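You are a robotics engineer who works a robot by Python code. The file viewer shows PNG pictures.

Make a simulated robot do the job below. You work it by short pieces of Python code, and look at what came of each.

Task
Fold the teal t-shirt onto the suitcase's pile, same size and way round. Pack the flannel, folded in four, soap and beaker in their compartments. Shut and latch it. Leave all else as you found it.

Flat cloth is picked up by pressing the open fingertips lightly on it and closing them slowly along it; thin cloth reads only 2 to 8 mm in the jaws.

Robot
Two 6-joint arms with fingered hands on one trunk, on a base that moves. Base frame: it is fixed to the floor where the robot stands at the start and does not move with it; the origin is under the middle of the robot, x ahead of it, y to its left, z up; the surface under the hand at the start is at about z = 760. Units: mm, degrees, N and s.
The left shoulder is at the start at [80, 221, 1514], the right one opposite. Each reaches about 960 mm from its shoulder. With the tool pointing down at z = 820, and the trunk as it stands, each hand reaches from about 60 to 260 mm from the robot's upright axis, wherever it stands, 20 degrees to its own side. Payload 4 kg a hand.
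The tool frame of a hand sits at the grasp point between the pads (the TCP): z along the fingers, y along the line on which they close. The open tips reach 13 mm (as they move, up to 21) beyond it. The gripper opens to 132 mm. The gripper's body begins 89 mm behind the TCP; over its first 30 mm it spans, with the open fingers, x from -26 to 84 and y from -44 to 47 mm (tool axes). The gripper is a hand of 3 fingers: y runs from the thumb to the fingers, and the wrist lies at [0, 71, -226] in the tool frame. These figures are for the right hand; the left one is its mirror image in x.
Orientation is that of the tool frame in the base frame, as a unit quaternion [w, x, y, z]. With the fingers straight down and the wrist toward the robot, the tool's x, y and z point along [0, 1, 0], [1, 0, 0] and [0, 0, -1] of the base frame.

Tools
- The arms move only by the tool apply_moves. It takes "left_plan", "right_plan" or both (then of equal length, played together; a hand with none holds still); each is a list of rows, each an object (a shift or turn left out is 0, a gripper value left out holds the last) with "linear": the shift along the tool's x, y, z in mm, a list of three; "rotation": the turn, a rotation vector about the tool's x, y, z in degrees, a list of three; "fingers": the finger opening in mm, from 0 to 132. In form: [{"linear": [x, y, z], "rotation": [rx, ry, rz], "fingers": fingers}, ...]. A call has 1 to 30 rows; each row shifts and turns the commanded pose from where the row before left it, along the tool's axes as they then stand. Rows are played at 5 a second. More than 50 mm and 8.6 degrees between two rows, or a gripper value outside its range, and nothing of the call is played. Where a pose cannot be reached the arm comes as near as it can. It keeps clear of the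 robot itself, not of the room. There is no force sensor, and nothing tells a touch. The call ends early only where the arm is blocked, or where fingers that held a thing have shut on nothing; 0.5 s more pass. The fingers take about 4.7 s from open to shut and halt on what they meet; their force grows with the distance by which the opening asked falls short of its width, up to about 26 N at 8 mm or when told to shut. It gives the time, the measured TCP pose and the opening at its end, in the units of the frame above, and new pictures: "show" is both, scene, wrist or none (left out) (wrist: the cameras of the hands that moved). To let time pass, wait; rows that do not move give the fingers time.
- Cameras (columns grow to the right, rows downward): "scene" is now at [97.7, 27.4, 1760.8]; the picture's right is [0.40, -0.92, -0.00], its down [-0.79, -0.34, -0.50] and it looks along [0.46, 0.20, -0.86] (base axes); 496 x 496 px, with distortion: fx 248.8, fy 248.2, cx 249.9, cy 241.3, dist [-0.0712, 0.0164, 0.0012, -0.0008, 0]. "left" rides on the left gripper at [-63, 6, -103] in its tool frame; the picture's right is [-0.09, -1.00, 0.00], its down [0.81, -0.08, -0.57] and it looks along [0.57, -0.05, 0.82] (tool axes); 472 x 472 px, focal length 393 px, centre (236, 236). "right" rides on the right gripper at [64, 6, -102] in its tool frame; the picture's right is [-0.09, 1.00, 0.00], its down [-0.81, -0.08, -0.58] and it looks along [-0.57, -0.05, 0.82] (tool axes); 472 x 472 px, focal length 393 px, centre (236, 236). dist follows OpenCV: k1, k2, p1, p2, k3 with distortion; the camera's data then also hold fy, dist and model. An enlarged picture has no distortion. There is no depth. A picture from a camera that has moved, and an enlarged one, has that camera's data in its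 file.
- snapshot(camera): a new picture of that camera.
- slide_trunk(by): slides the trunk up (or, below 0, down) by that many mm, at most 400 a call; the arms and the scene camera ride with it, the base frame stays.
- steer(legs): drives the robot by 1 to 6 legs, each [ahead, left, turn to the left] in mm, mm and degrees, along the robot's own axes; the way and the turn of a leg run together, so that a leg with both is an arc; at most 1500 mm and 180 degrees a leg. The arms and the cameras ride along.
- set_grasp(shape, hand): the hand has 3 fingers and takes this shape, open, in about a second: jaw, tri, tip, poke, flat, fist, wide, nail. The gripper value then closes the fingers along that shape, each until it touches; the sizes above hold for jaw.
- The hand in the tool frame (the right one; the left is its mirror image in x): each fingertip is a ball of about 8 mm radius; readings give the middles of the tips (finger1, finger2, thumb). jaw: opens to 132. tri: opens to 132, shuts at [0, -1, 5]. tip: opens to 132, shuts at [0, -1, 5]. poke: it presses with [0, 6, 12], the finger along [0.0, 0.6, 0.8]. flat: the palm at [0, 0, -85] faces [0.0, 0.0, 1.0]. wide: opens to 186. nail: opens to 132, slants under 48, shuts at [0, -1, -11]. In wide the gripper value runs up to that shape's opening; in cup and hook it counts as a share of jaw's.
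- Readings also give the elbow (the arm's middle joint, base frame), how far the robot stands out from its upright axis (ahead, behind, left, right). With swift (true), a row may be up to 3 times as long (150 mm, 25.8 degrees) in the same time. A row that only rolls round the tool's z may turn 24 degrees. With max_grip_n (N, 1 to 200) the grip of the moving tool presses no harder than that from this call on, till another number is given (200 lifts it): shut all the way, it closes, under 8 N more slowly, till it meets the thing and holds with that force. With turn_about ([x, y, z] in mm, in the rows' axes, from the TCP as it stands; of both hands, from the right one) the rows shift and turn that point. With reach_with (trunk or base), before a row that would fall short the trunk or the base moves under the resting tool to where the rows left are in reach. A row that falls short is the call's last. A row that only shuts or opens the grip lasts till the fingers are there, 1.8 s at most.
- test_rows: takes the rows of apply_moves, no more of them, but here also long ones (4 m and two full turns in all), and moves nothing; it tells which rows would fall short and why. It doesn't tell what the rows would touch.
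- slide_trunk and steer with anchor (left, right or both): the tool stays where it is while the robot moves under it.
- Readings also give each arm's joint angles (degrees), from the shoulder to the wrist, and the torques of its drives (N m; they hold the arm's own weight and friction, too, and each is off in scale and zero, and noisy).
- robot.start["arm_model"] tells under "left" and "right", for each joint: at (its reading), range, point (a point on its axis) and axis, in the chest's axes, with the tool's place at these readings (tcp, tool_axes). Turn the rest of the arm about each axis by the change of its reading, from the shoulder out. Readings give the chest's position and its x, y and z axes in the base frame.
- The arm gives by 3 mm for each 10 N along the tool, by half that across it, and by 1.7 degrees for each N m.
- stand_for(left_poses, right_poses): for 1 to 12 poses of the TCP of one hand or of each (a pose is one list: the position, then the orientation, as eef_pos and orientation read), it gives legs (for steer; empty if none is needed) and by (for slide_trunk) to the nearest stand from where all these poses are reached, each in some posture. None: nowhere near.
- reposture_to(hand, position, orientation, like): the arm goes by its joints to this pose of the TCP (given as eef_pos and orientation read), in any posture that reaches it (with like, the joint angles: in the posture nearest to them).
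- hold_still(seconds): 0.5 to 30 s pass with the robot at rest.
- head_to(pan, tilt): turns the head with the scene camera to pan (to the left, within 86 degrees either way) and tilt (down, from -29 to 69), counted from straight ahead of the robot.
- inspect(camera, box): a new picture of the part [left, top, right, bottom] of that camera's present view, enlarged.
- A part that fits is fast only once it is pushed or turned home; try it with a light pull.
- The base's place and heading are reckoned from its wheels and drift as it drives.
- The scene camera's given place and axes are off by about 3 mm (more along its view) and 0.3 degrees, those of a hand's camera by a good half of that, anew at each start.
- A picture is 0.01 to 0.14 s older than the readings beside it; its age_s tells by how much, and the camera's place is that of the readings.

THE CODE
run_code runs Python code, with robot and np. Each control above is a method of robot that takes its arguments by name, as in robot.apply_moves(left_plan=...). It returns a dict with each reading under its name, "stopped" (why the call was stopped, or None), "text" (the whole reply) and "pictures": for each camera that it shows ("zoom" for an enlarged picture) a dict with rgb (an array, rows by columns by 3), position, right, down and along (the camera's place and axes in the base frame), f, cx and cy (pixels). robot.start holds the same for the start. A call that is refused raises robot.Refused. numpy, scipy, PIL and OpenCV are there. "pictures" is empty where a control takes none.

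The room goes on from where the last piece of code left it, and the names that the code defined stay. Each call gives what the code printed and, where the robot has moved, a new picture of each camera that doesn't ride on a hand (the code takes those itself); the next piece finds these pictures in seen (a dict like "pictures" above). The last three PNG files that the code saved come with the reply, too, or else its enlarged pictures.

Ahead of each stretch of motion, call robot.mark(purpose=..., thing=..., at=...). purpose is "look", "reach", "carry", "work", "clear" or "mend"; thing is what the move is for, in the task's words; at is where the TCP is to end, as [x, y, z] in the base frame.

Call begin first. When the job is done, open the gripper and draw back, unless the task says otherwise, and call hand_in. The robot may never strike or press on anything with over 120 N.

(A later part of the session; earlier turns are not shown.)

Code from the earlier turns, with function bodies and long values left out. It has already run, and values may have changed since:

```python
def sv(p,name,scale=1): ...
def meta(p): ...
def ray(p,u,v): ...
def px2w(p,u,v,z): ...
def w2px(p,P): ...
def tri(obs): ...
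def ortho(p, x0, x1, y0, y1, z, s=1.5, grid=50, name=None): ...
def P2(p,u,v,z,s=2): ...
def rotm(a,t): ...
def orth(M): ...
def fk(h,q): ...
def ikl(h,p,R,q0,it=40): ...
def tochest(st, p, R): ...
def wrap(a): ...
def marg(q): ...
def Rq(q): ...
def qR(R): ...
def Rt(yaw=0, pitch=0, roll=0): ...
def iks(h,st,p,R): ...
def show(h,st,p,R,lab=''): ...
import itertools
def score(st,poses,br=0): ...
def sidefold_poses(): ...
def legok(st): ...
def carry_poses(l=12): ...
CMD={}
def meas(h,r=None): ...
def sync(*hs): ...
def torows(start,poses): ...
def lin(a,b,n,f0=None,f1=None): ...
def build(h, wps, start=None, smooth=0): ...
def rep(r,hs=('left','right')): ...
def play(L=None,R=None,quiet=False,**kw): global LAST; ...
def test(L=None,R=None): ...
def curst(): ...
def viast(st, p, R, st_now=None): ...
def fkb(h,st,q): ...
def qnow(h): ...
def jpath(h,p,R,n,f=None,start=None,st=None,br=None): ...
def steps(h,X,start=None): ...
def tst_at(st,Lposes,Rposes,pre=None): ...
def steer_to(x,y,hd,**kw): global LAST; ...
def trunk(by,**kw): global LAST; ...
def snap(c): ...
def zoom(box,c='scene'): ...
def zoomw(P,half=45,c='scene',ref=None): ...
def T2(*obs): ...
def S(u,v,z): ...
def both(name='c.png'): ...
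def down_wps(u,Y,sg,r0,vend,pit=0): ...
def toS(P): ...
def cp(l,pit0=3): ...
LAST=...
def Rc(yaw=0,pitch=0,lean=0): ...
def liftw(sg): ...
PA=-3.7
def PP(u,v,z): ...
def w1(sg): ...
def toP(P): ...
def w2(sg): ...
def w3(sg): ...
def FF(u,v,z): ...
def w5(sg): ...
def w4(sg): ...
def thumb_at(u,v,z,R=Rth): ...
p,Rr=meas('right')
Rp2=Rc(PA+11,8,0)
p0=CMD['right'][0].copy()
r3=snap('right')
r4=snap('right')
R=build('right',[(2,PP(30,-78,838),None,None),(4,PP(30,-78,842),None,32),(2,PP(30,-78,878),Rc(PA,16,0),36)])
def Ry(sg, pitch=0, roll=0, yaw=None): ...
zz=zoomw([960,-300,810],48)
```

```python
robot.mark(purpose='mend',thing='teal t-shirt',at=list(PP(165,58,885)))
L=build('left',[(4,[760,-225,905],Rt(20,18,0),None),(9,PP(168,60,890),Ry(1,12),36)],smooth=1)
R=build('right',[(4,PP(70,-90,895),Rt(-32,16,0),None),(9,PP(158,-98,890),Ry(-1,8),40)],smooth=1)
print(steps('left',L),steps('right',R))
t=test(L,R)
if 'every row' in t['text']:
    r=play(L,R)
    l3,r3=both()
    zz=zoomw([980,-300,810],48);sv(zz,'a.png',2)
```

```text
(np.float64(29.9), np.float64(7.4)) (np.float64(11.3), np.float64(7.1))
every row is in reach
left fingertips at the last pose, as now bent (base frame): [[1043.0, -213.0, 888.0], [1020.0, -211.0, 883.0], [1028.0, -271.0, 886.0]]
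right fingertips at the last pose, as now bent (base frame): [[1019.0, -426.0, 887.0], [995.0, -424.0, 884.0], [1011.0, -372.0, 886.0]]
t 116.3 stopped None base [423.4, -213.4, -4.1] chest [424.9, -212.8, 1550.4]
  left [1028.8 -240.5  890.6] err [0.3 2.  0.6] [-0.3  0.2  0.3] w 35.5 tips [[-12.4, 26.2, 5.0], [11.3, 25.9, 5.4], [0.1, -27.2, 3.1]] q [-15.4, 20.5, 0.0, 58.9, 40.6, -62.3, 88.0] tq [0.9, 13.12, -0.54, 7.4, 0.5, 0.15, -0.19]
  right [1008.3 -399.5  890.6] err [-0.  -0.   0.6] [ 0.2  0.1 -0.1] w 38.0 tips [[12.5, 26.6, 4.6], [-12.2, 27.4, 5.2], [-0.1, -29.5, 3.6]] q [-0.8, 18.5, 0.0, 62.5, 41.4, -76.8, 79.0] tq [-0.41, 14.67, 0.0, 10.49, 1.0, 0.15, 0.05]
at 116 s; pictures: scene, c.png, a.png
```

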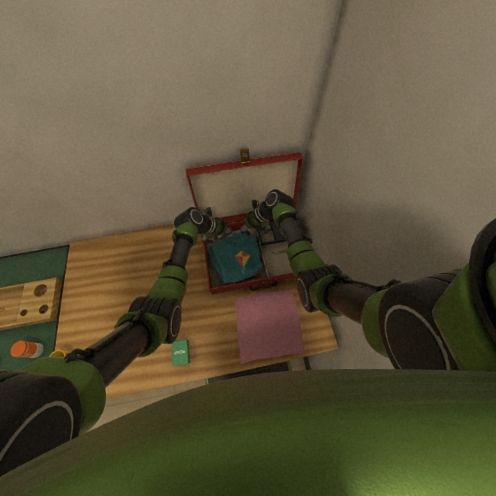

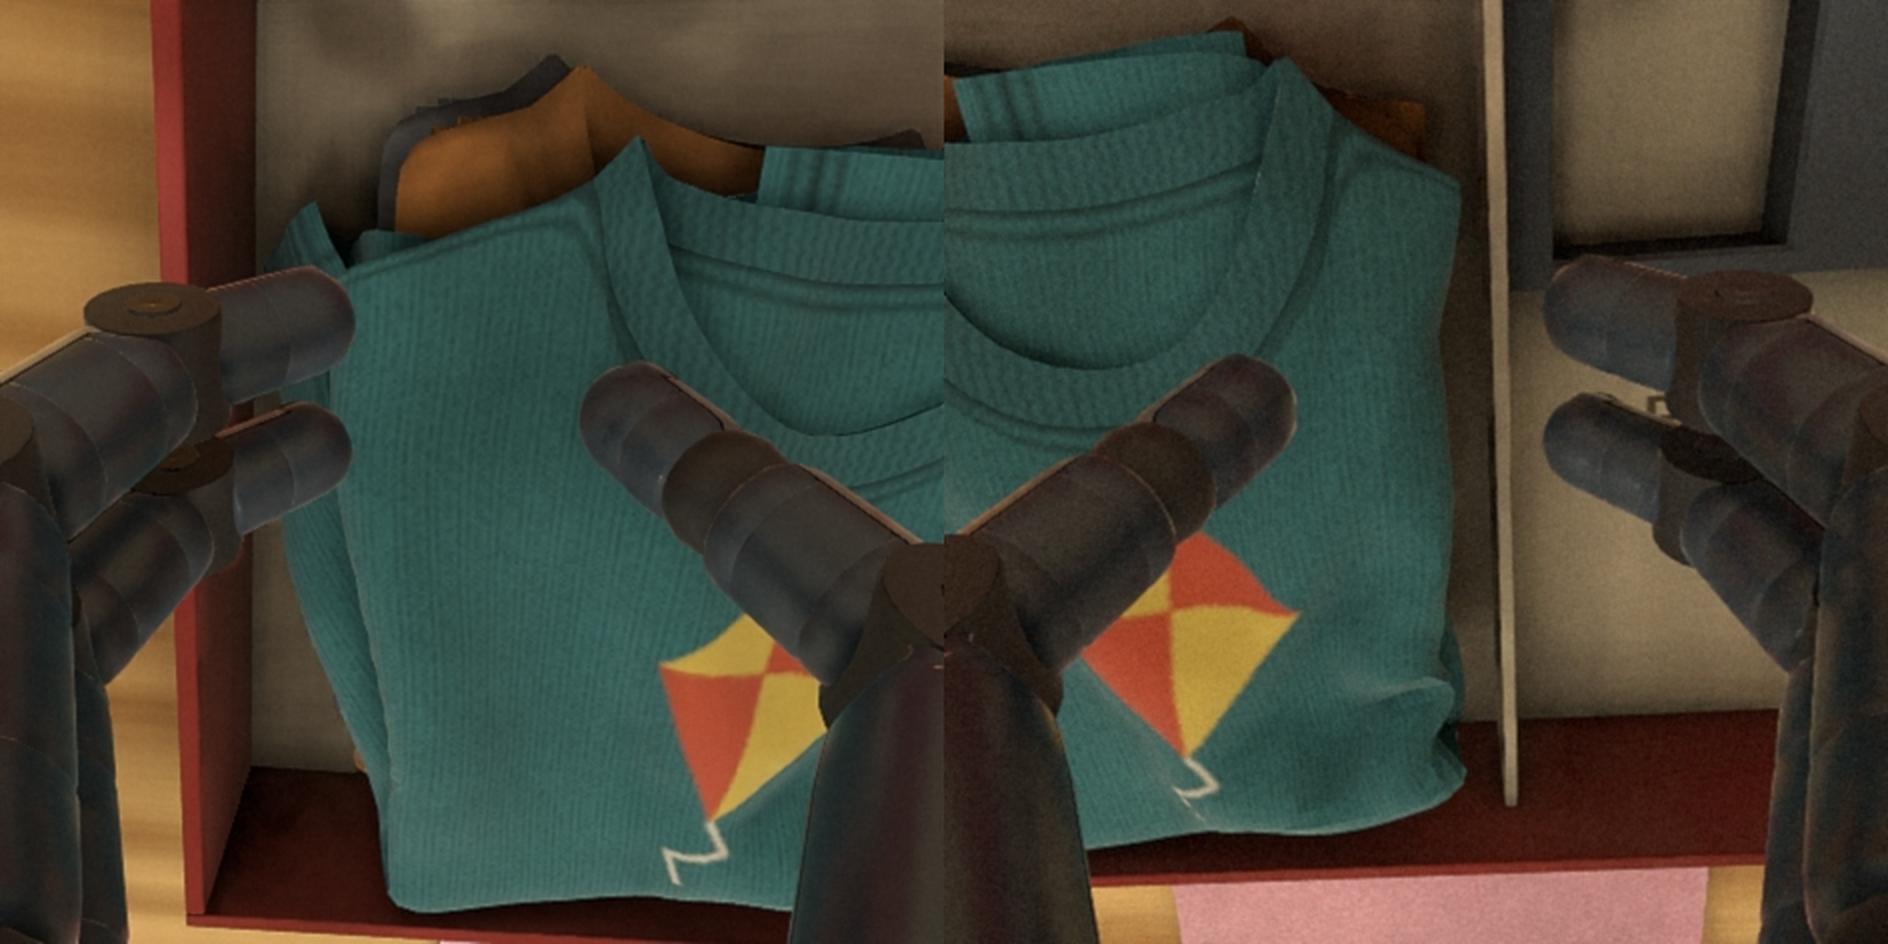

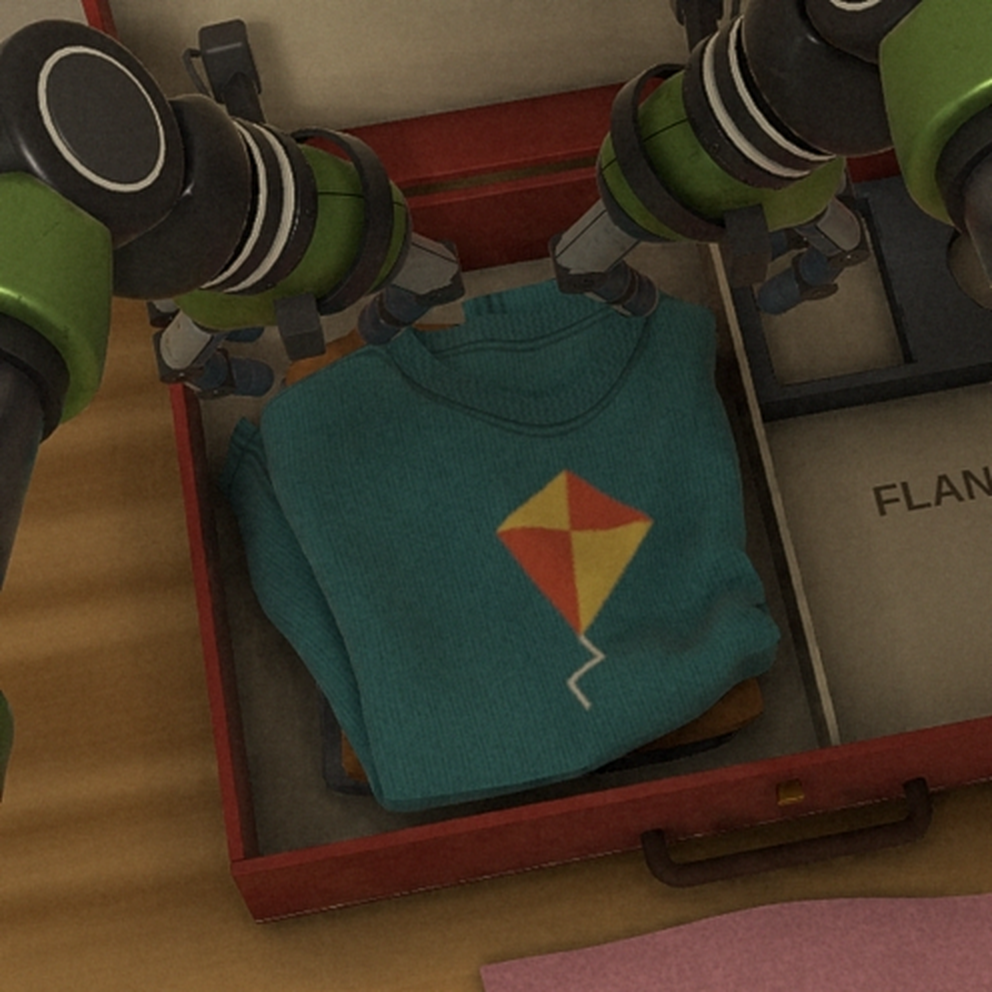

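```python
for lab,A,cam,B in [('shR',(712,312),r3,(1460-944,188)),('shL',(266,402),l3,(340,280)),('collarL',(398,322),l3,(640,137))]:
    X,e=T2((zz,*A),(cam,*B));print(lab,X,toP(X),e)
robot.mark(purpose='mend',thing='teal t-shirt',at=list(PP(163,70,826)))
Rl=Ry(1,9)
L=build('left',[(3,PP(163,53,845),Rl,None),(3,PP(163,53,827),None,None)])
t=test(L,None)
if 'every row' in t['text']:
    r=play(L,None)
    l4=snap('left');sv(l4,'a.png',2)
```

```text
shR [1033.6 -412.4  817.5] [ 184.  -109.3] 0.3
shL [1039.6 -213.8  827.8] [177.2  89.3] 3.0
collarL [1070.7 -279.2  811.5] [212.5  26.1] 0.2
every row is in reach
left fingertips at the last pose, as now bent (base frame): [[1038.0, -222.0, 824.0], [1014.0, -221.0, 820.0], [1023.0, -274.0, 823.0]]
t 118.0 stopped None base [423.4, -213.4, -4.1] chest [423.4, -212.6, 1550.6]
  left [1024.1 -247.7  829.7] err [1.  1.4 2.7] [ 0.  -0.1  0.1] w 36.5 tips [[-12.4, 26.2, 5.0], [11.3, 25.9, 5.4], [0.1, -27.2, 3.1]] q [-16.2, 29.8, 0.0, 32.9, 47.3, -51.8, 76.9] tq [0.1, 11.87, -0.78, 3.51, 0.3, -0.02, -0.08]
at 118 s; pictures: scene, a.png
```

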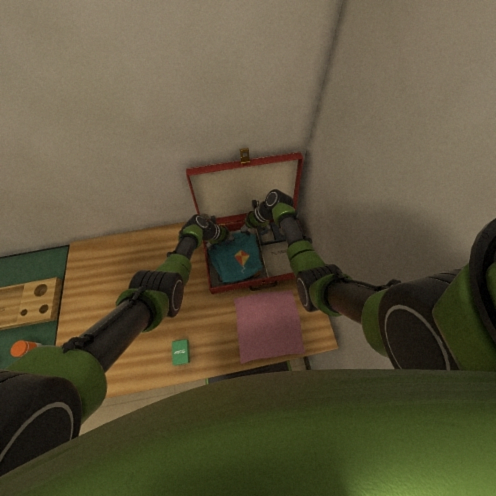

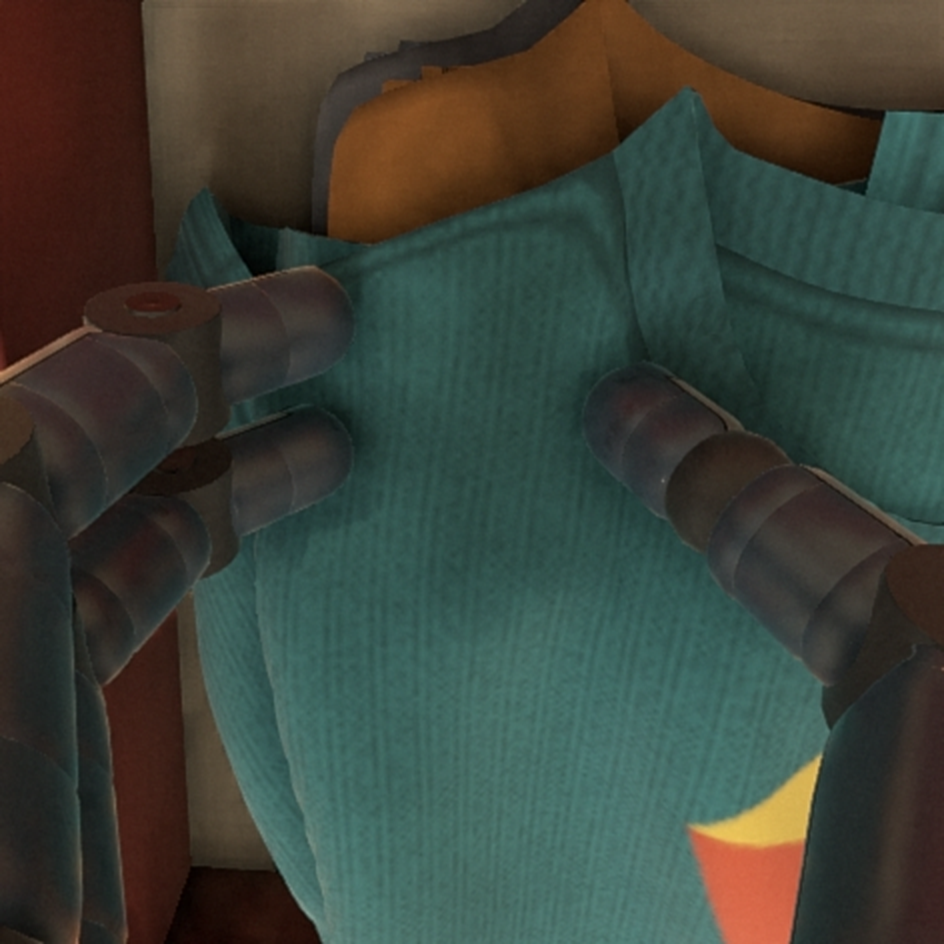

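```python
Rl=Ry(1,9,2.5)
L=build('left',[(1,PP(163,53,827.5),Rl,None),(8,PP(163,69,826.5),None,0),(2,None,None,0)])
r=play(L,None)
l4=snap('left')
L=build('left',[(3,PP(162,72,856),Ry(1,10,0),None)])
r=play(L,None)
l5,r5=both()
sv(l4,'b.png',2)
zz=zoomw([980,-300,810],48);sv(zz,'a.png',2)
```

```text
t 120.7 stopped None base [423.4, -213.4, -4.1] chest [424.4, -213.3, 1550.5]
  left [1025.9 -232.9  827.8] err [1.8 0.3 1.3] [-0.3 -0.2  0.3] w 14.1 tips [[-11.6, 8.4, 3.0], [11.2, 8.6, 2.4], [0.5, -7.2, -0.4]] q [-15.4, 28.8, 0.0, 34.9, 44.2, -52.6, 78.5] tq [1.38, 12.49, -0.5, 5.17, -0.22, -0.02, -0.13]
t 122.0 stopped None base [423.4, -213.4, -4.1] chest [425.3, -212.9, 1550.4]
  left [1024.5 -228.4  855.9] err [ 1.2  1.7 -0.1] [-0.  -0.2  0.2] w 13.5 tips [[-11.6, 8.4, 3.0], [11.6, 10.6, 2.8], [0.5, -7.2, -0.4]] q [-14.2, 22.7, 0.0, 49.7, 43.0, -59.1, 82.8] tq [0.47, 13.22, -0.43, 6.92, 0.39, -0.06, -0.1]
at 122 s; pictures: scene, c.png, b.png, a.png
```

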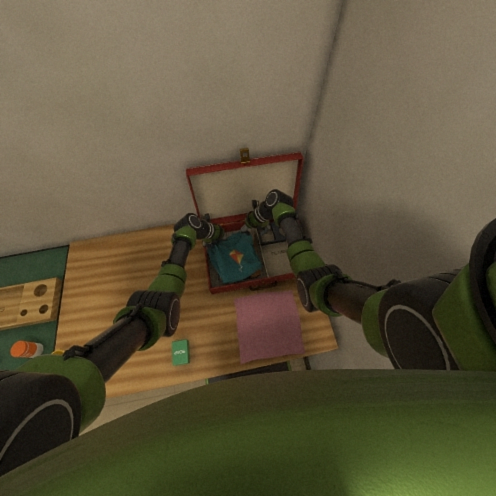

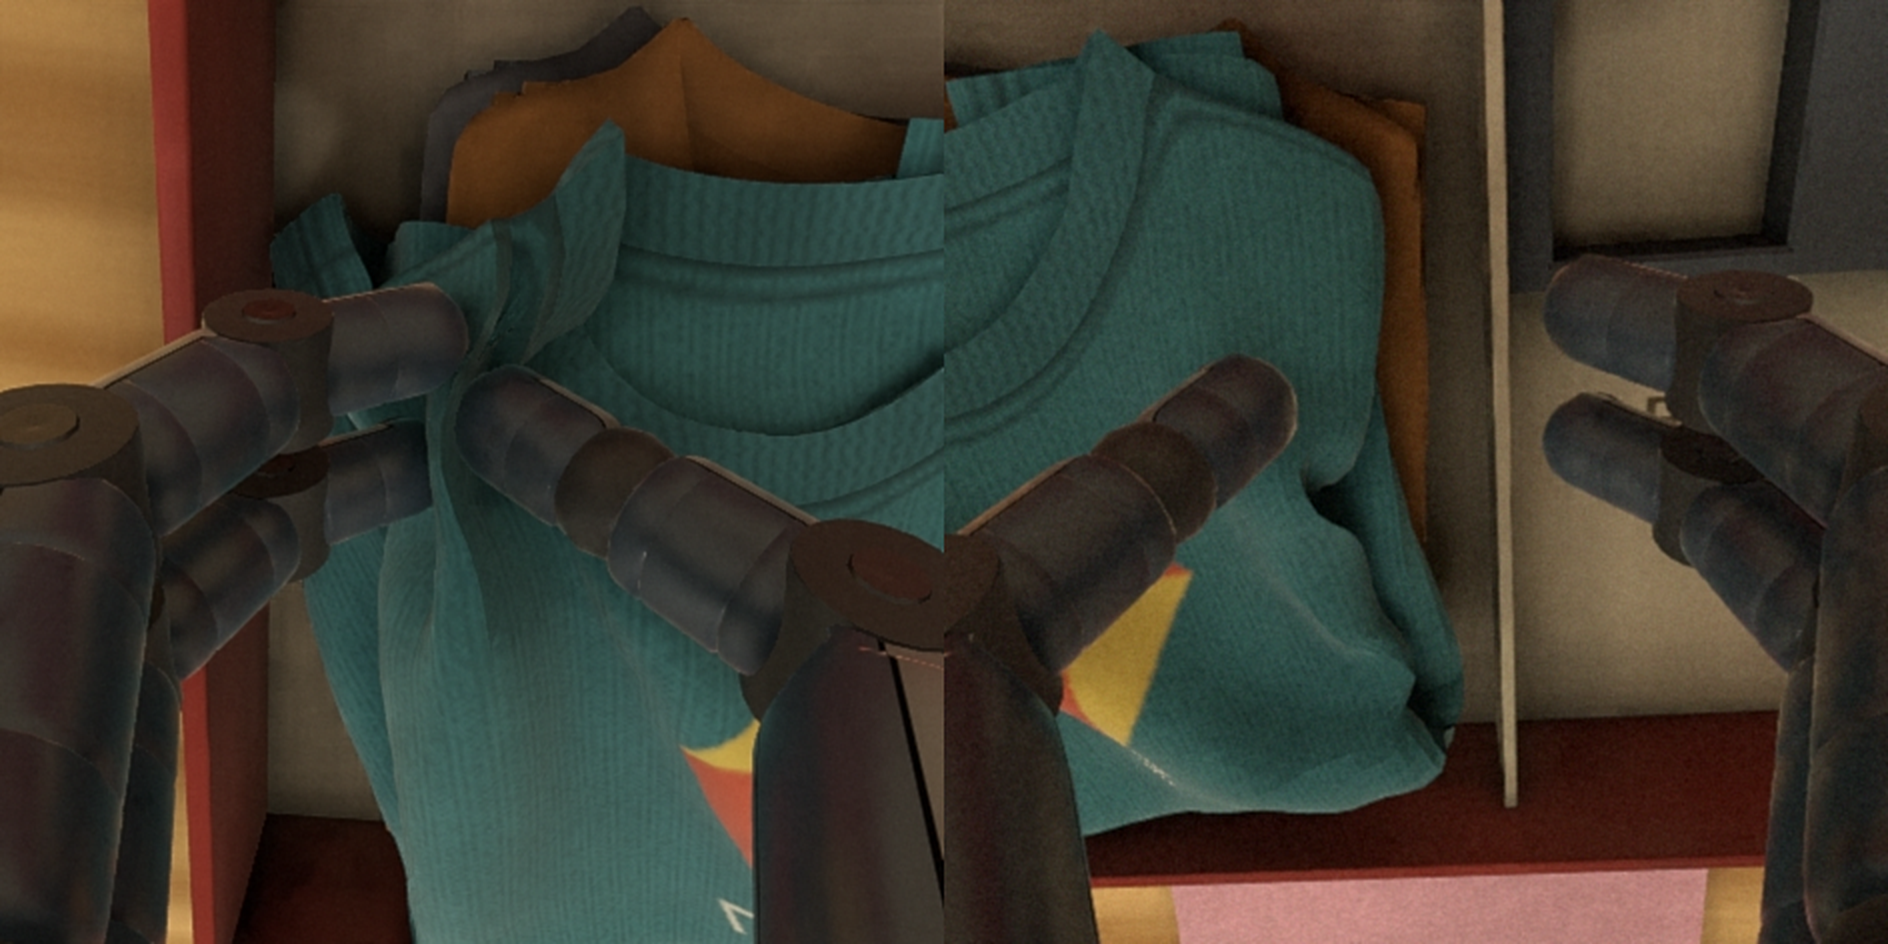

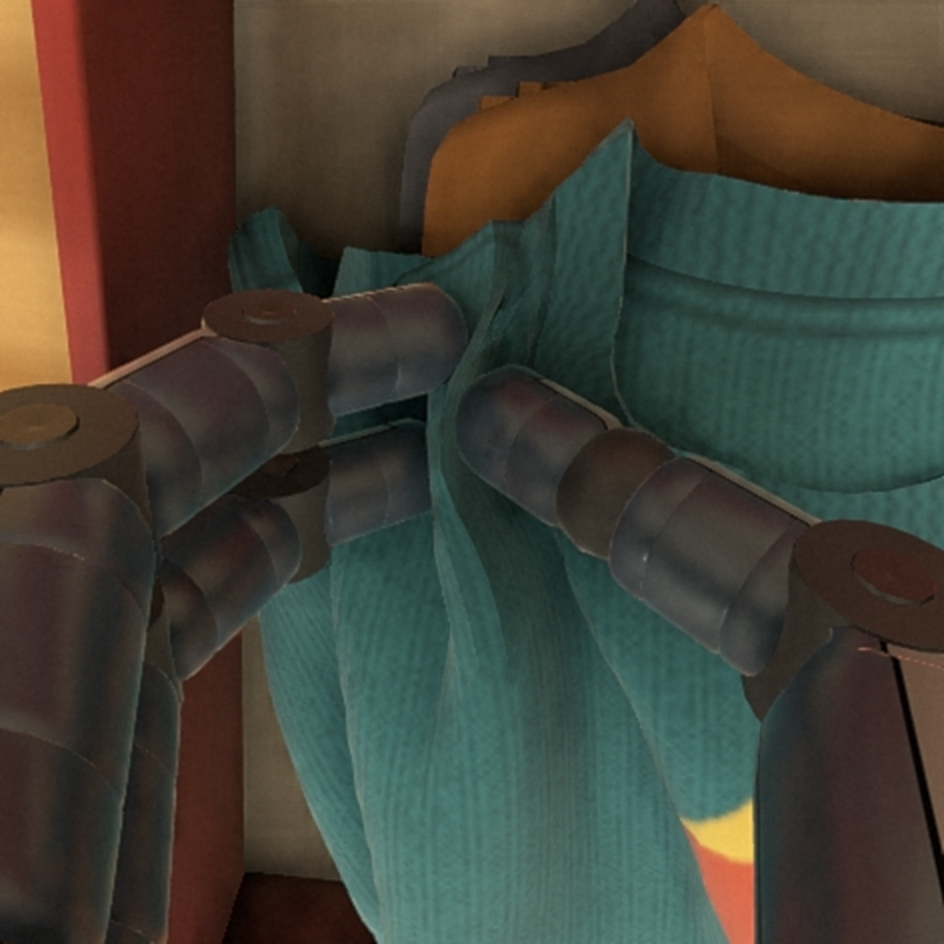

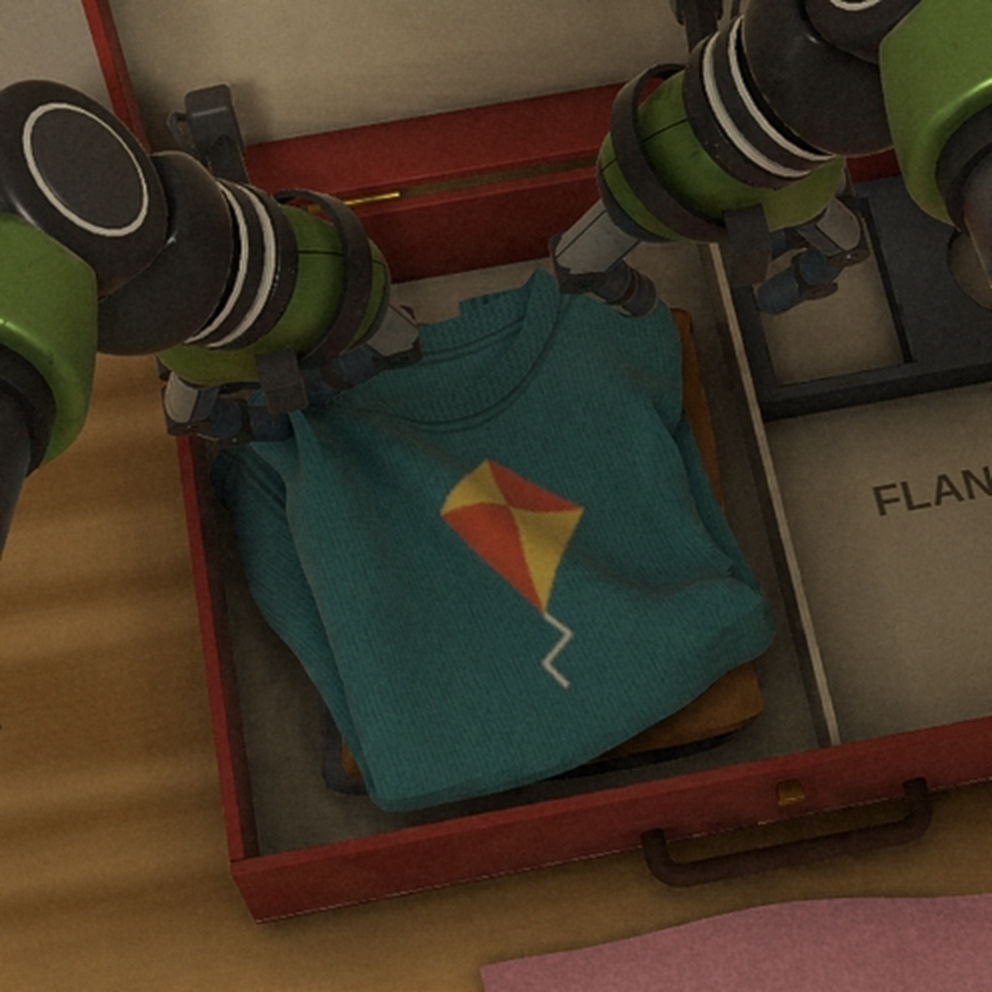

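```python
print('shR',toP(P2(r5,1372-944,175,822)),'collarR',toP(P2(r5,1100-944,30,822)),'lowR',toP(P2(r5,1280-944,105,808)),toP(P2(r5,1385-944,400,808)))
robot.mark(purpose='mend',thing='teal t-shirt',at=list(PP(170,-58,826)))
Rr_=Ry(-1,7,0)
R=build('right',[(4,PP(170,-55,846),Rr_,32),(3,PP(170,-55,826),None,None)])
t=test(None,R)
if 'every row' in t['text']:
    r=play(None,R)
    r4=snap('right');sv(r4,'a.png',2)
```

```text
shR [189.4 -90.9] collarR [221.2 -40.3] lowR [204.3 -71.2] [132.5 -86.6]
every row is in reach
right fingertips at the last pose, as now bent (base frame): [[1034.0, -385.0, 823.0], [1010.0, -383.0, 820.0], [1026.0, -328.0, 822.0]]
t 124.0 stopped None base [423.4, -213.4, -4.1] chest [423.1, -212.3, 1550.7]
  right [1024.1 -356.8  829.6] err [1.  0.6 3.6] [ 0.2 -0.1  0. ] w 32.5 tips [[12.2, 24.0, 4.4], [-12.1, 25.1, 5.0], [-0.2, -23.5, 4.5]] q [-5.7, 29.8, 0.0, 33.0, 46.4, -61.2, 69.7] tq [0.16, 13.09, -0.03, 5.0, 0.13, 0.48, -0.04]
at 124 s; pictures: scene, a.png
```

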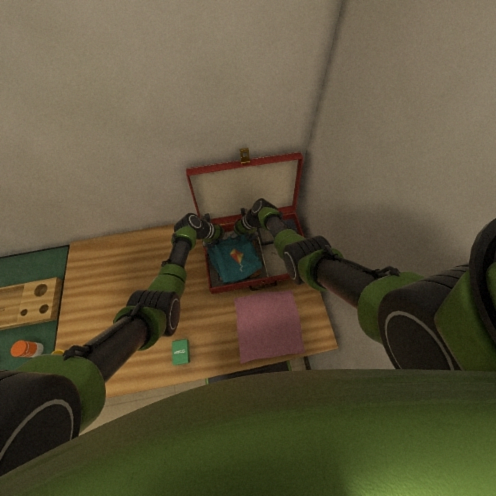

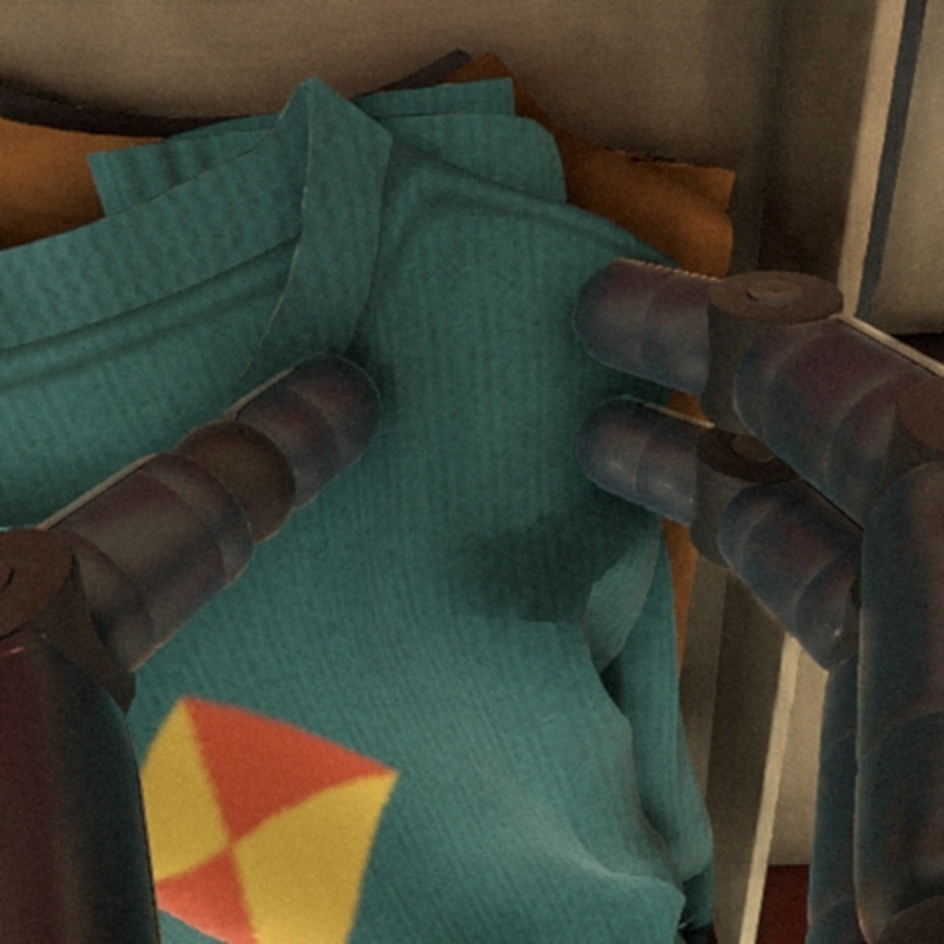

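```python
L=build('left',[(9,PP(162,64,856),None,None),(2,None,None,None)])
R=build('right',[(1,PP(170,-55,827.5),None,None),(8,PP(170,-50,826.5),None,0),(2,None,None,0)])
r=play(L,R)
robot.mark(purpose='mend',thing='teal t-shirt',at=list(PP(140,-55,930)))
L=build('left',[(5,PP(140,58,930),Ry(1,16,0),None)])
R=build('right',[(2,PP(166,-52,862),None,None),(3,PP(143,-56,930),Ry(-1,16,0),None)])
t=test(L,R)
if 'every row' in t['text']:
    r=play(L,R)
    l5,r5=both()
    zz=zoomw([980,-300,850],48);sv(zz,'a.png',2)
```

```text
t 127.6 stopped None base [423.4, -213.4, -4.1] chest [424.3, -213.1, 1550.5]
  left [1023.7 -236.3  856.4] err [0.9 1.8 0.4] [-0.  -0.2  0.2] w 13.5 tips [[-11.6, 8.4, 3.0], [11.6, 10.6, 2.8], [0.5, -7.2, -0.4]] q [-15.1, 23.2, 0.0, 48.9, 43.0, -58.3, 83.3] tq [1.19, 13.52, -0.68, 7.28, 0.43, 0.0, -0.14]
  right [1025.4 -353.6  828.8] err [ 2.  -1.2  2.3] [-0.1 -0.1  0. ] w 11.6 tips [[11.9, 7.9, 2.8], [-12.0, 9.3, 3.1], [0.1, -7.1, -0.2]] q [-6.2, 30.0, 0.0, 32.7, 46.2, -60.6, 70.1] tq [-3.24, 14.44, -0.15, 6.13, 1.21, -0.1, 0.21]
every row is in reach
left fingertips at the last pose, as now bent (base frame): [[1014.0, -233.0, 931.0], [991.0, -230.0, 924.0], [1000.0, -248.0, 931.0]]
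right fingertips at the last pose, as now bent (base frame): [[1008.0, -365.0, 931.0], [985.0, -365.0, 924.0], [997.0, -349.0, 931.0]]
t 129.9 stopped None base [423.4, -213.4, -4.1] chest [424.1, -212.6, 1550.4]
  left [1000.7 -240.6  930.4] err [0.2 2.1 0.4] [-0.4 -0.2  0.2] w 13.5 tips [[-11.6, 8.4, 3.0], [11.6, 10.6, 2.8], [0.5, -7.2, -0.4]] q [-17.2, 11.6, 0.0, 77.5, 37.1, -65.4, 93.4] tq [0.82, 10.93, -0.73, 7.53, 0.5, 0.25, -0.17]
  right [ 995.5 -356.4  930.7] err [-0.6  0.2  0.7] [-0.2  0.  -0. ] w 10.4 tips [[11.9, 6.9, 2.2], [-11.6, 8.6, 4.1], [-0.4, -6.5, 0.2]] q [-6.5, 9.7, 0.0, 80.2, 39.8, -73.8, 84.0] tq [-0.43, 12.63, -0.16, 10.52, 0.91, 0.27, 0.1]
at 130 s; pictures: scene, c.png, a.png
```

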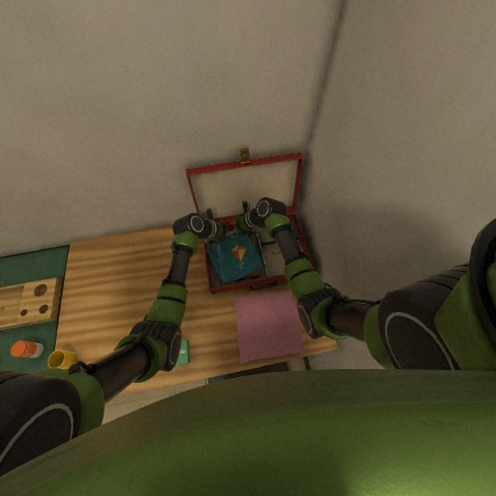

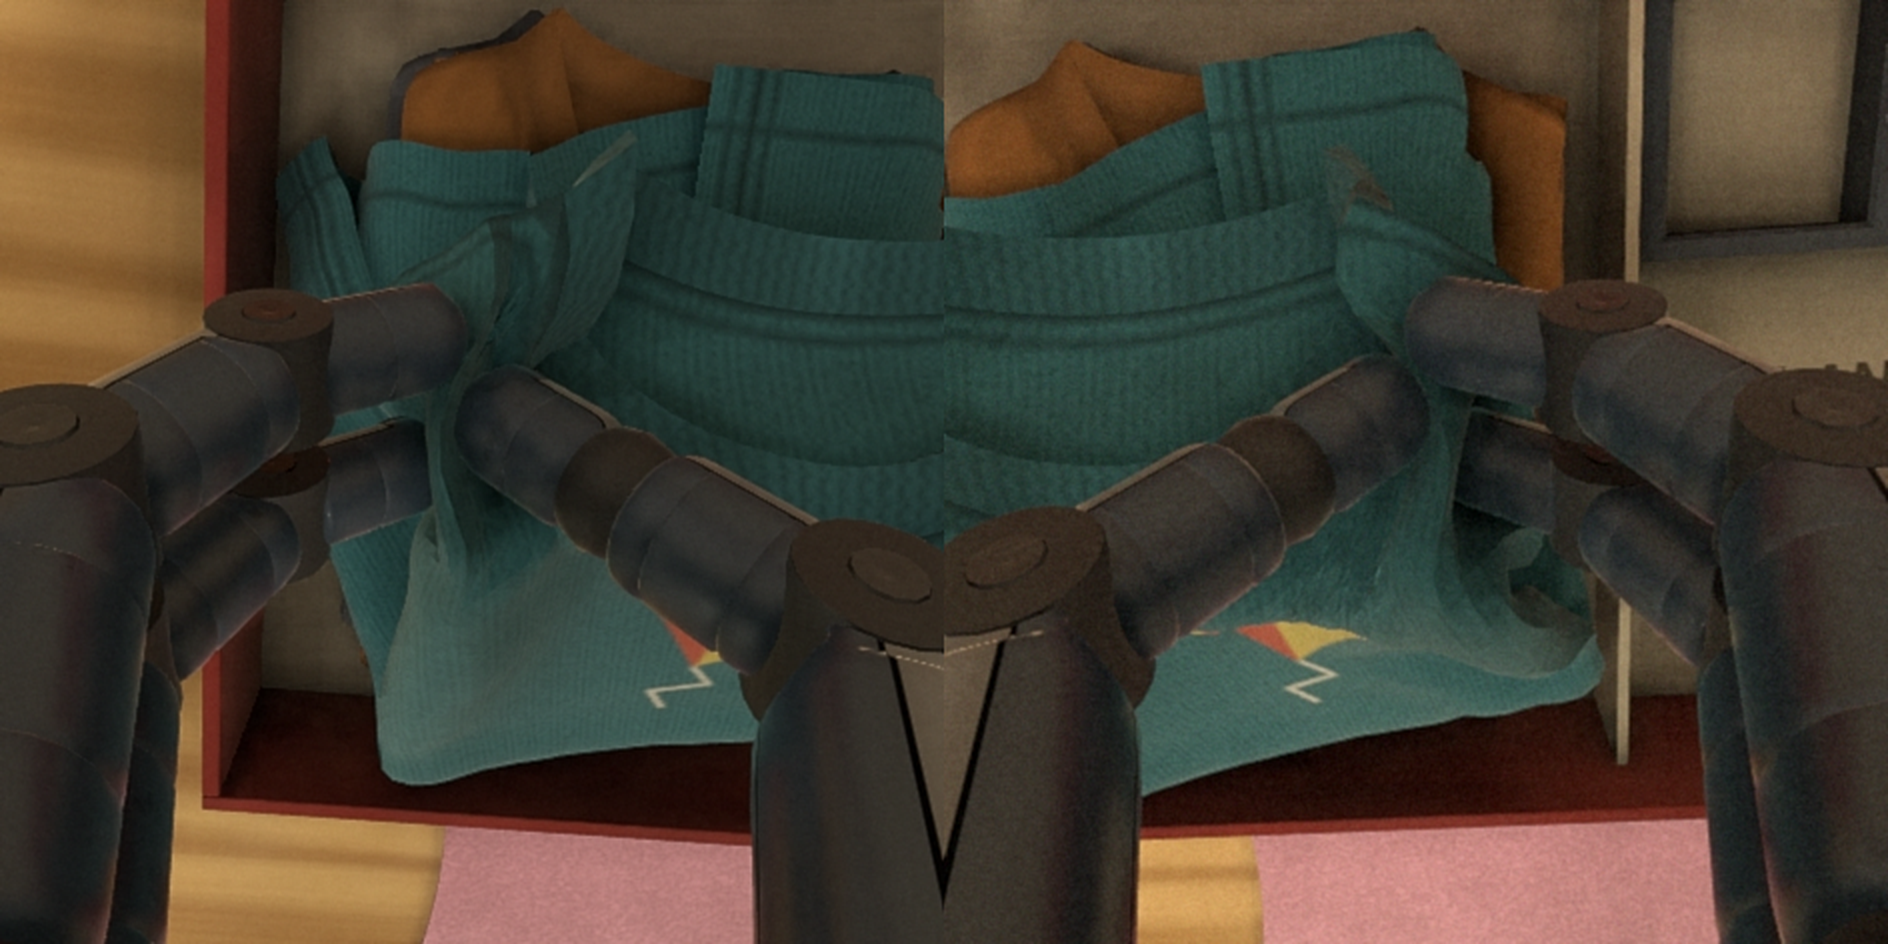

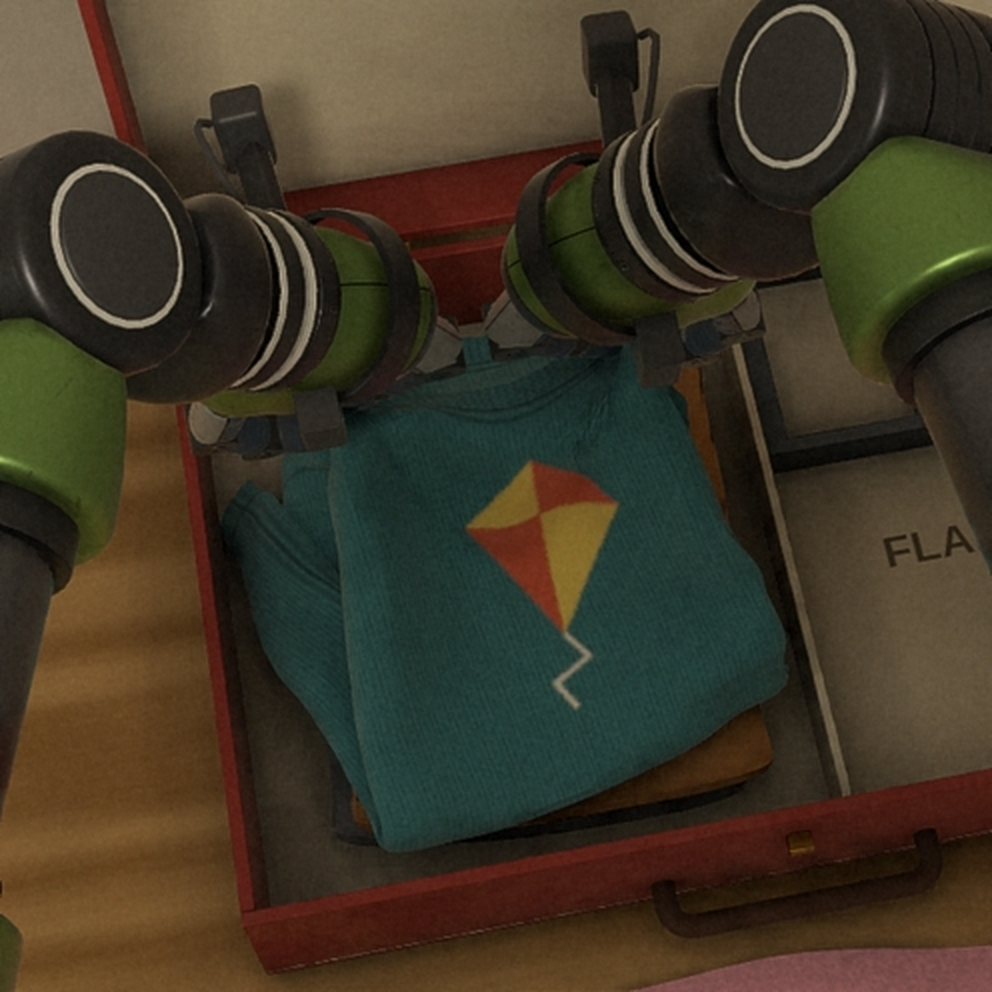

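```python
SO=np.array([625.,205.]);SA=-4.0
def bestp(st,u,z,ps):
    b=(-99,None)
    for pt in ps:
        m=min(score(st,[(h,S(u,sg*58,z),Ry(sg,pt,0,SA))]) for h,sg in (('left',1),('right',-1)))
        if m>b[0]: b=(round(m,1),pt)
    return b
res=[]
for st in itertools.product((280,320,360,400),(170,),(-4,),(1400,1450,1500,1546)):
    a=bestp(st,-5,1170,range(-10,50,10));b=bestp(st,390,788,range(0,41,10));c=bestp(st,200,970,range(0,41,10))
    res.append((min(a[0],b[0],c[0]),st,a,c,b))
res.sort(reverse=True)
for x in res[:8]: print(x)
for st in [(200,170,-4,1546),(250,170,-4,1546),(300,170,-4,1546)]:
    print(st,[bestp(st,u,1165-u*.97,range(-10,61,10)) for u in (-5,100,200,250,300)])
```

```text
(np.float64(-7.2), (400, 170, -4, 1546), (np.float64(-7.2), -10), (np.float64(32.2), 20), (np.float64(2.9), 30))
(np.float64(-12.1), (360, 170, -4, 1500), (np.float64(-12.1), 0), (np.float64(30.1), 20), (np.float64(14.2), 40))
(np.float64(-13.1), (400, 170, -4, 1500), (np.float64(-13.1), -10), (np.float64(25.0), 20), (np.float64(27.4), 40))
(np.float64(-14.5), (280, 170, -4, 1450), (np.float64(-14.5), 20), (np.float64(32.0), 30), (np.float64(-2.6), 40))
(np.float64(-15.3), (320, 170, -4, 1450), (np.float64(-15.3), 10), (np.float64(26.0), 30), (np.float64(20.8), 40))
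(np.float64(-18.8), (280, 170, -4, 1400), (np.float64(-18.8), 20), (np.float64(26.0), 30), (np.float64(23.5), 40))
(np.float64(-19.1), (360, 170, -4, 1450), (np.float64(-19.1), 0), (np.float64(23.3), 20), (np.float64(33.3), 40))
(np.float64(-20.4), (400, 170, -4, 1450), (np.float64(-20.4), -10), (np.float64(17.9), 20), (np.float64(42.7), 40))
(200, 170, -4, 1546) [(np.float64(4.9), 20), (np.float64(30.0), 60), (np.float64(58.2), 50), (np.float64(38.0), 40), (np.float64(-4.5), 40)]
(250, 170, -4, 1546) [(np.float64(1.6), 10), (np.float64(25.0), 60), (np.float64(54.0), 60), (np.float64(49.3), 40), (np.float64(23.5), 40)]
(300, 170, -4, 1546) [(np.float64(-1.5), 60), (np.float64(21.1), 60), (np.float64(47.1), 60), (np.float64(58.4), 40), (np.float64(37.3), 40)]
at 130 s; pictures: none, as the robot has not moved
```

```python
for st in [(200,170,-4,1546),(230,170,-4,1546),(230,170,-4,1580),(260,170,-4,1580)]:
    print(st,[bestp(st,u,z,range(0,81,10)) for u,z in ((-5,1170),(100,1065),(200,970),(250,925))])
robot.mark(purpose='mend',thing='teal t-shirt',at=list(PP(160,-57,1280)))
def wl(sg): return [(4,PP(75,sg*57,1010),Ry(sg,30),None),(4,PP(85,sg*57,1125),Ry(sg,45),None),(6,PP(160,sg*57,1280),Ry(sg,58),None)]
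L=build('left',wl(1),smooth=2);R=build('right',wl(-1),smooth=2)
for h,X in (('left',L),('right',R)): print([round(marg(iks(h,curst(),x[0],x[1])[0])) for x in X])
t=test(L,R)
if 'every row' in t['text']:
    r=play(L,R)
    l5,r5=both()
    zz=zoomw([1000,-300,1000],70);sv(zz,'a.png',2)
```

```text
(200, 170, -4, 1546) [(np.float64(14.0), 80), (np.float64(41.1), 80), (np.float64(58.4), 50), (np.float64(38.6), 40)]
(230, 170, -4, 1546) [(np.float64(12.5), 80), (np.float64(37.9), 80), (np.float64(56.9), 60), (np.float64(45.7), 40)]
(230, 170, -4, 1580) [(np.float64(12.3), 70), (np.float64(38.6), 70), (np.float64(57.6), 40), (np.float64(37.1), 40)]
(260, 170, -4, 1580) [(np.float64(11.1), 70), (np.float64(34.9), 70), (np.float64(56.3), 50), (np.float64(43.8), 40)]
[49, 50, 46, 40, 35, 31, 27, 25, 23, 21, 20, 20, 19, 19]
[40, 41, 42, 36, 31, 27, 23, 20, 18, 17, 16, 15, 15, 14]
every row is in reach
left fingertips at the last pose, as now bent (base frame): [[1029.0, -234.0, 1289.0], [1017.0, -232.0, 1268.0], [1019.0, -249.0, 1281.0]]
right fingertips at the last pose, as now bent (base frame): [[1020.0, -365.0, 1290.0], [1008.0, -366.0, 1269.0], [1013.0, -352.0, 1281.0]]
t 133.9 stopped None base [423.4, -213.4, -4.1] chest [423.9, -212.6, 1550.4]
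  left [1020.6 -242.8 1279.7] err [ 0.3  2.1 -0.3] [-0.1 -0.1  0.3] w 13.5 tips [[-11.6, 8.4, 3.0], [11.6, 10.6, 2.8], [0.5, -7.2, -0.4]] q [-23.0, 7.3, 0.0, 128.0, 20.0, -71.5, 96.5] tq [0.96, 9.46, -0.79, 6.68, 0.21, 0.87, -0.34]
  right [1013.  -357.9 1280.4] err [0.  0.8 0.4] [-0.2 -0.   0. ] w 9.3 tips [[12.2, 5.9, 2.0], [-12.2, 8.5, 2.6], [-0.4, -6.5, 0.2]] q [-8.3, 4.6, 0.0, 131.7, 34.1, -77.8, 86.5] tq [-0.67, 9.25, -0.04, 9.9, 0.57, 0.87, -0.02]
at 135 s; pictures: scene, c.png, a.png
```

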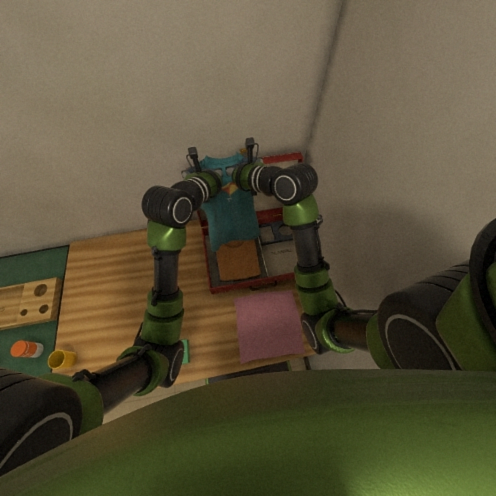

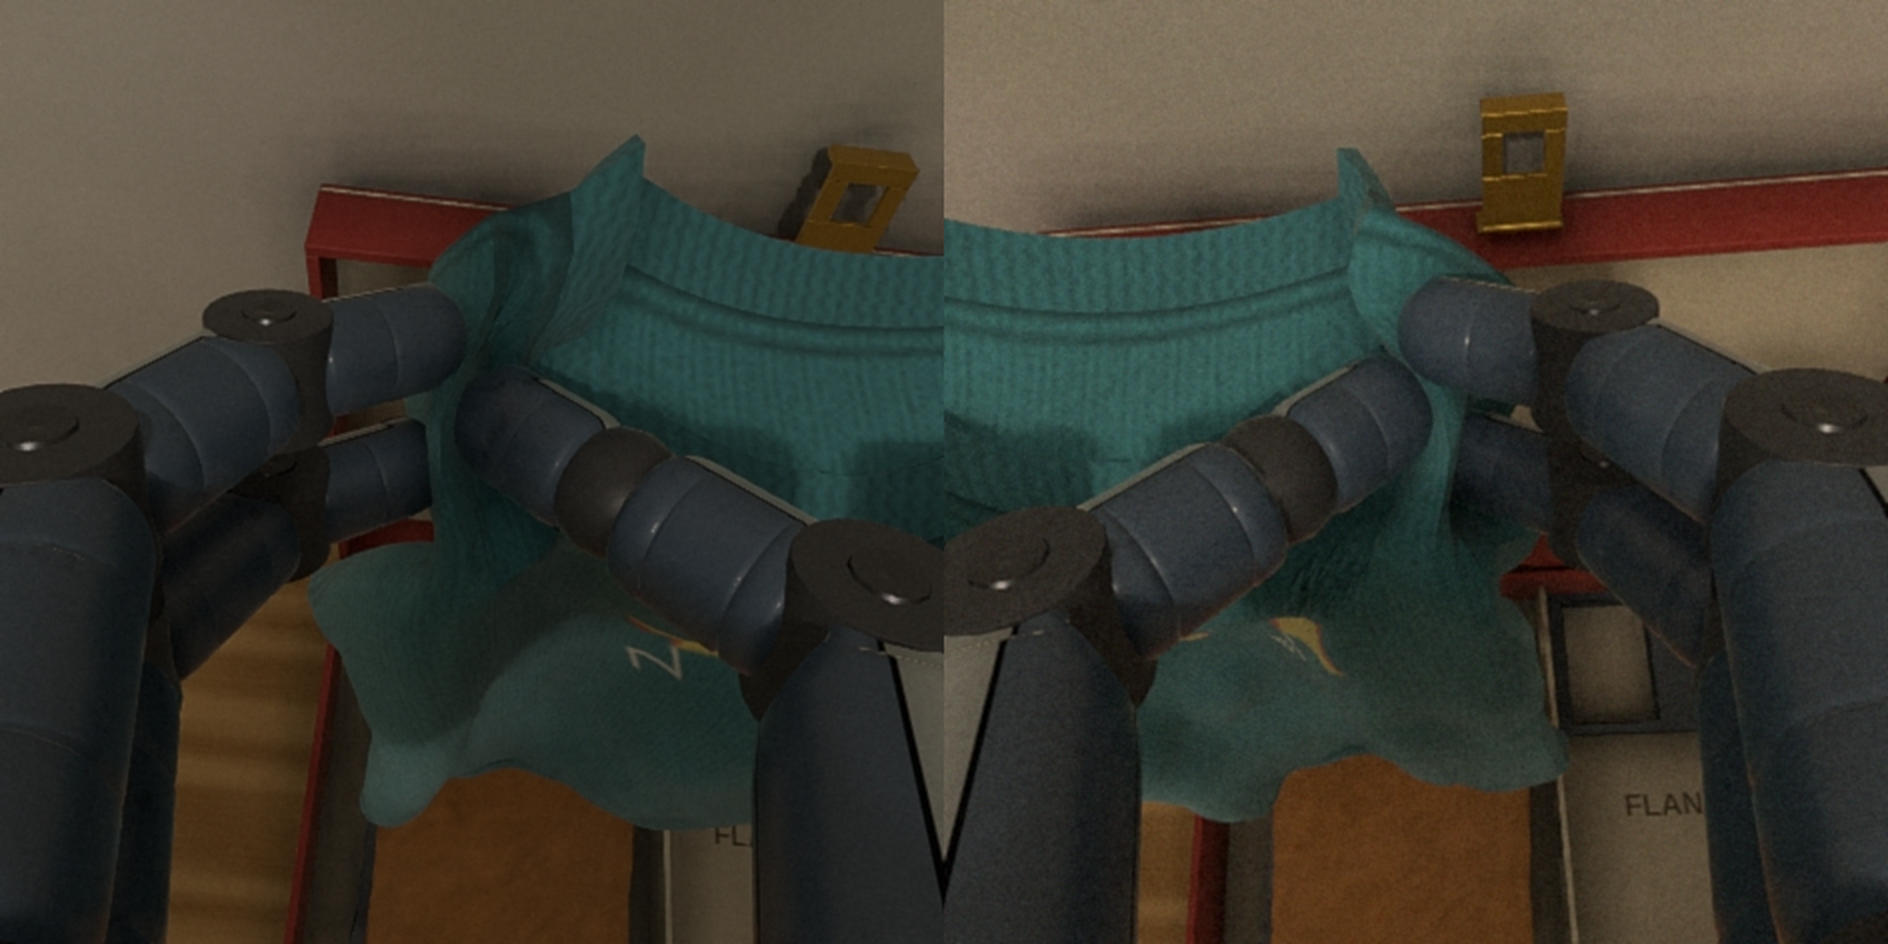

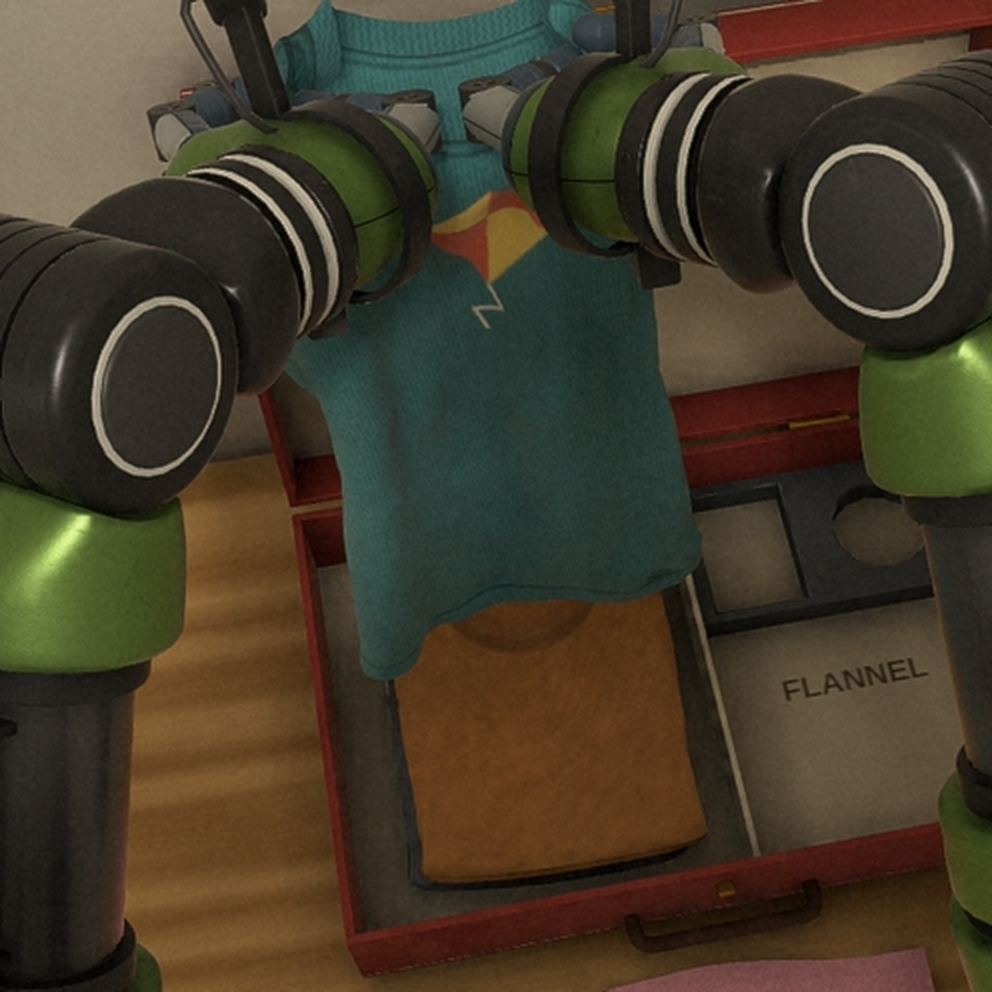

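```python
hL=zoom([380,50,472,142],'left');hR=zoom([240,30,340,130],'right');lidL,lidR=l5,r5
sv(hL,'a.png',2);sv(hR,'b.png',2)
zPile4=zz
print('pile',[toP(P2(zz,u,v,799)) for u,v in [(425,877),(706,833),(397,685),(664,600)]])
robot.mark(purpose='mend',thing='teal t-shirt',at=[845,85,1280])
r=steer_to(245,165,-4)
zz=zoomw([800,130,950],90);sv(zz,'c.png',2)
```

```text
pile [array([15.8, 82.6]), array([  6.3, -88.7]), array([145.4,  79.2]), array([ 168.2, -100. ])]
t 139.5 stopped None base [237.1, 188.1, -4.4] chest [239.2, 183.4, 1550.4]
  left [ 836.   151.8 1279.5] err [0. 0. 0.] [0. 0. 0.] w 13.5 tips [[-11.6, 8.4, 3.0], [11.6, 10.6, 2.8], [0.5, -7.2, -0.4]] q [-22.9, 7.3, 0.0, 127.9, 20.1, -71.5, 96.5] tq [0.51, 8.63, -0.76, 7.16, 0.0, 0.74, -0.25]
  right [ 828.1   36.4 1279.7] err [0. 0. 0.] [0. 0. 0.] w 9.3 tips [[12.2, 5.8, 3.8], [-12.2, 8.5, 2.6], [-0.4, -6.5, 0.2]] q [-8.4, 4.6, 0.0, 131.6, 34.1, -77.7, 86.4] tq [-0.17, 9.54, -0.37, 10.14, 0.62, 0.82, -0.03]
at 140 s; pictures: scene, a.png, b.png, c.png
```

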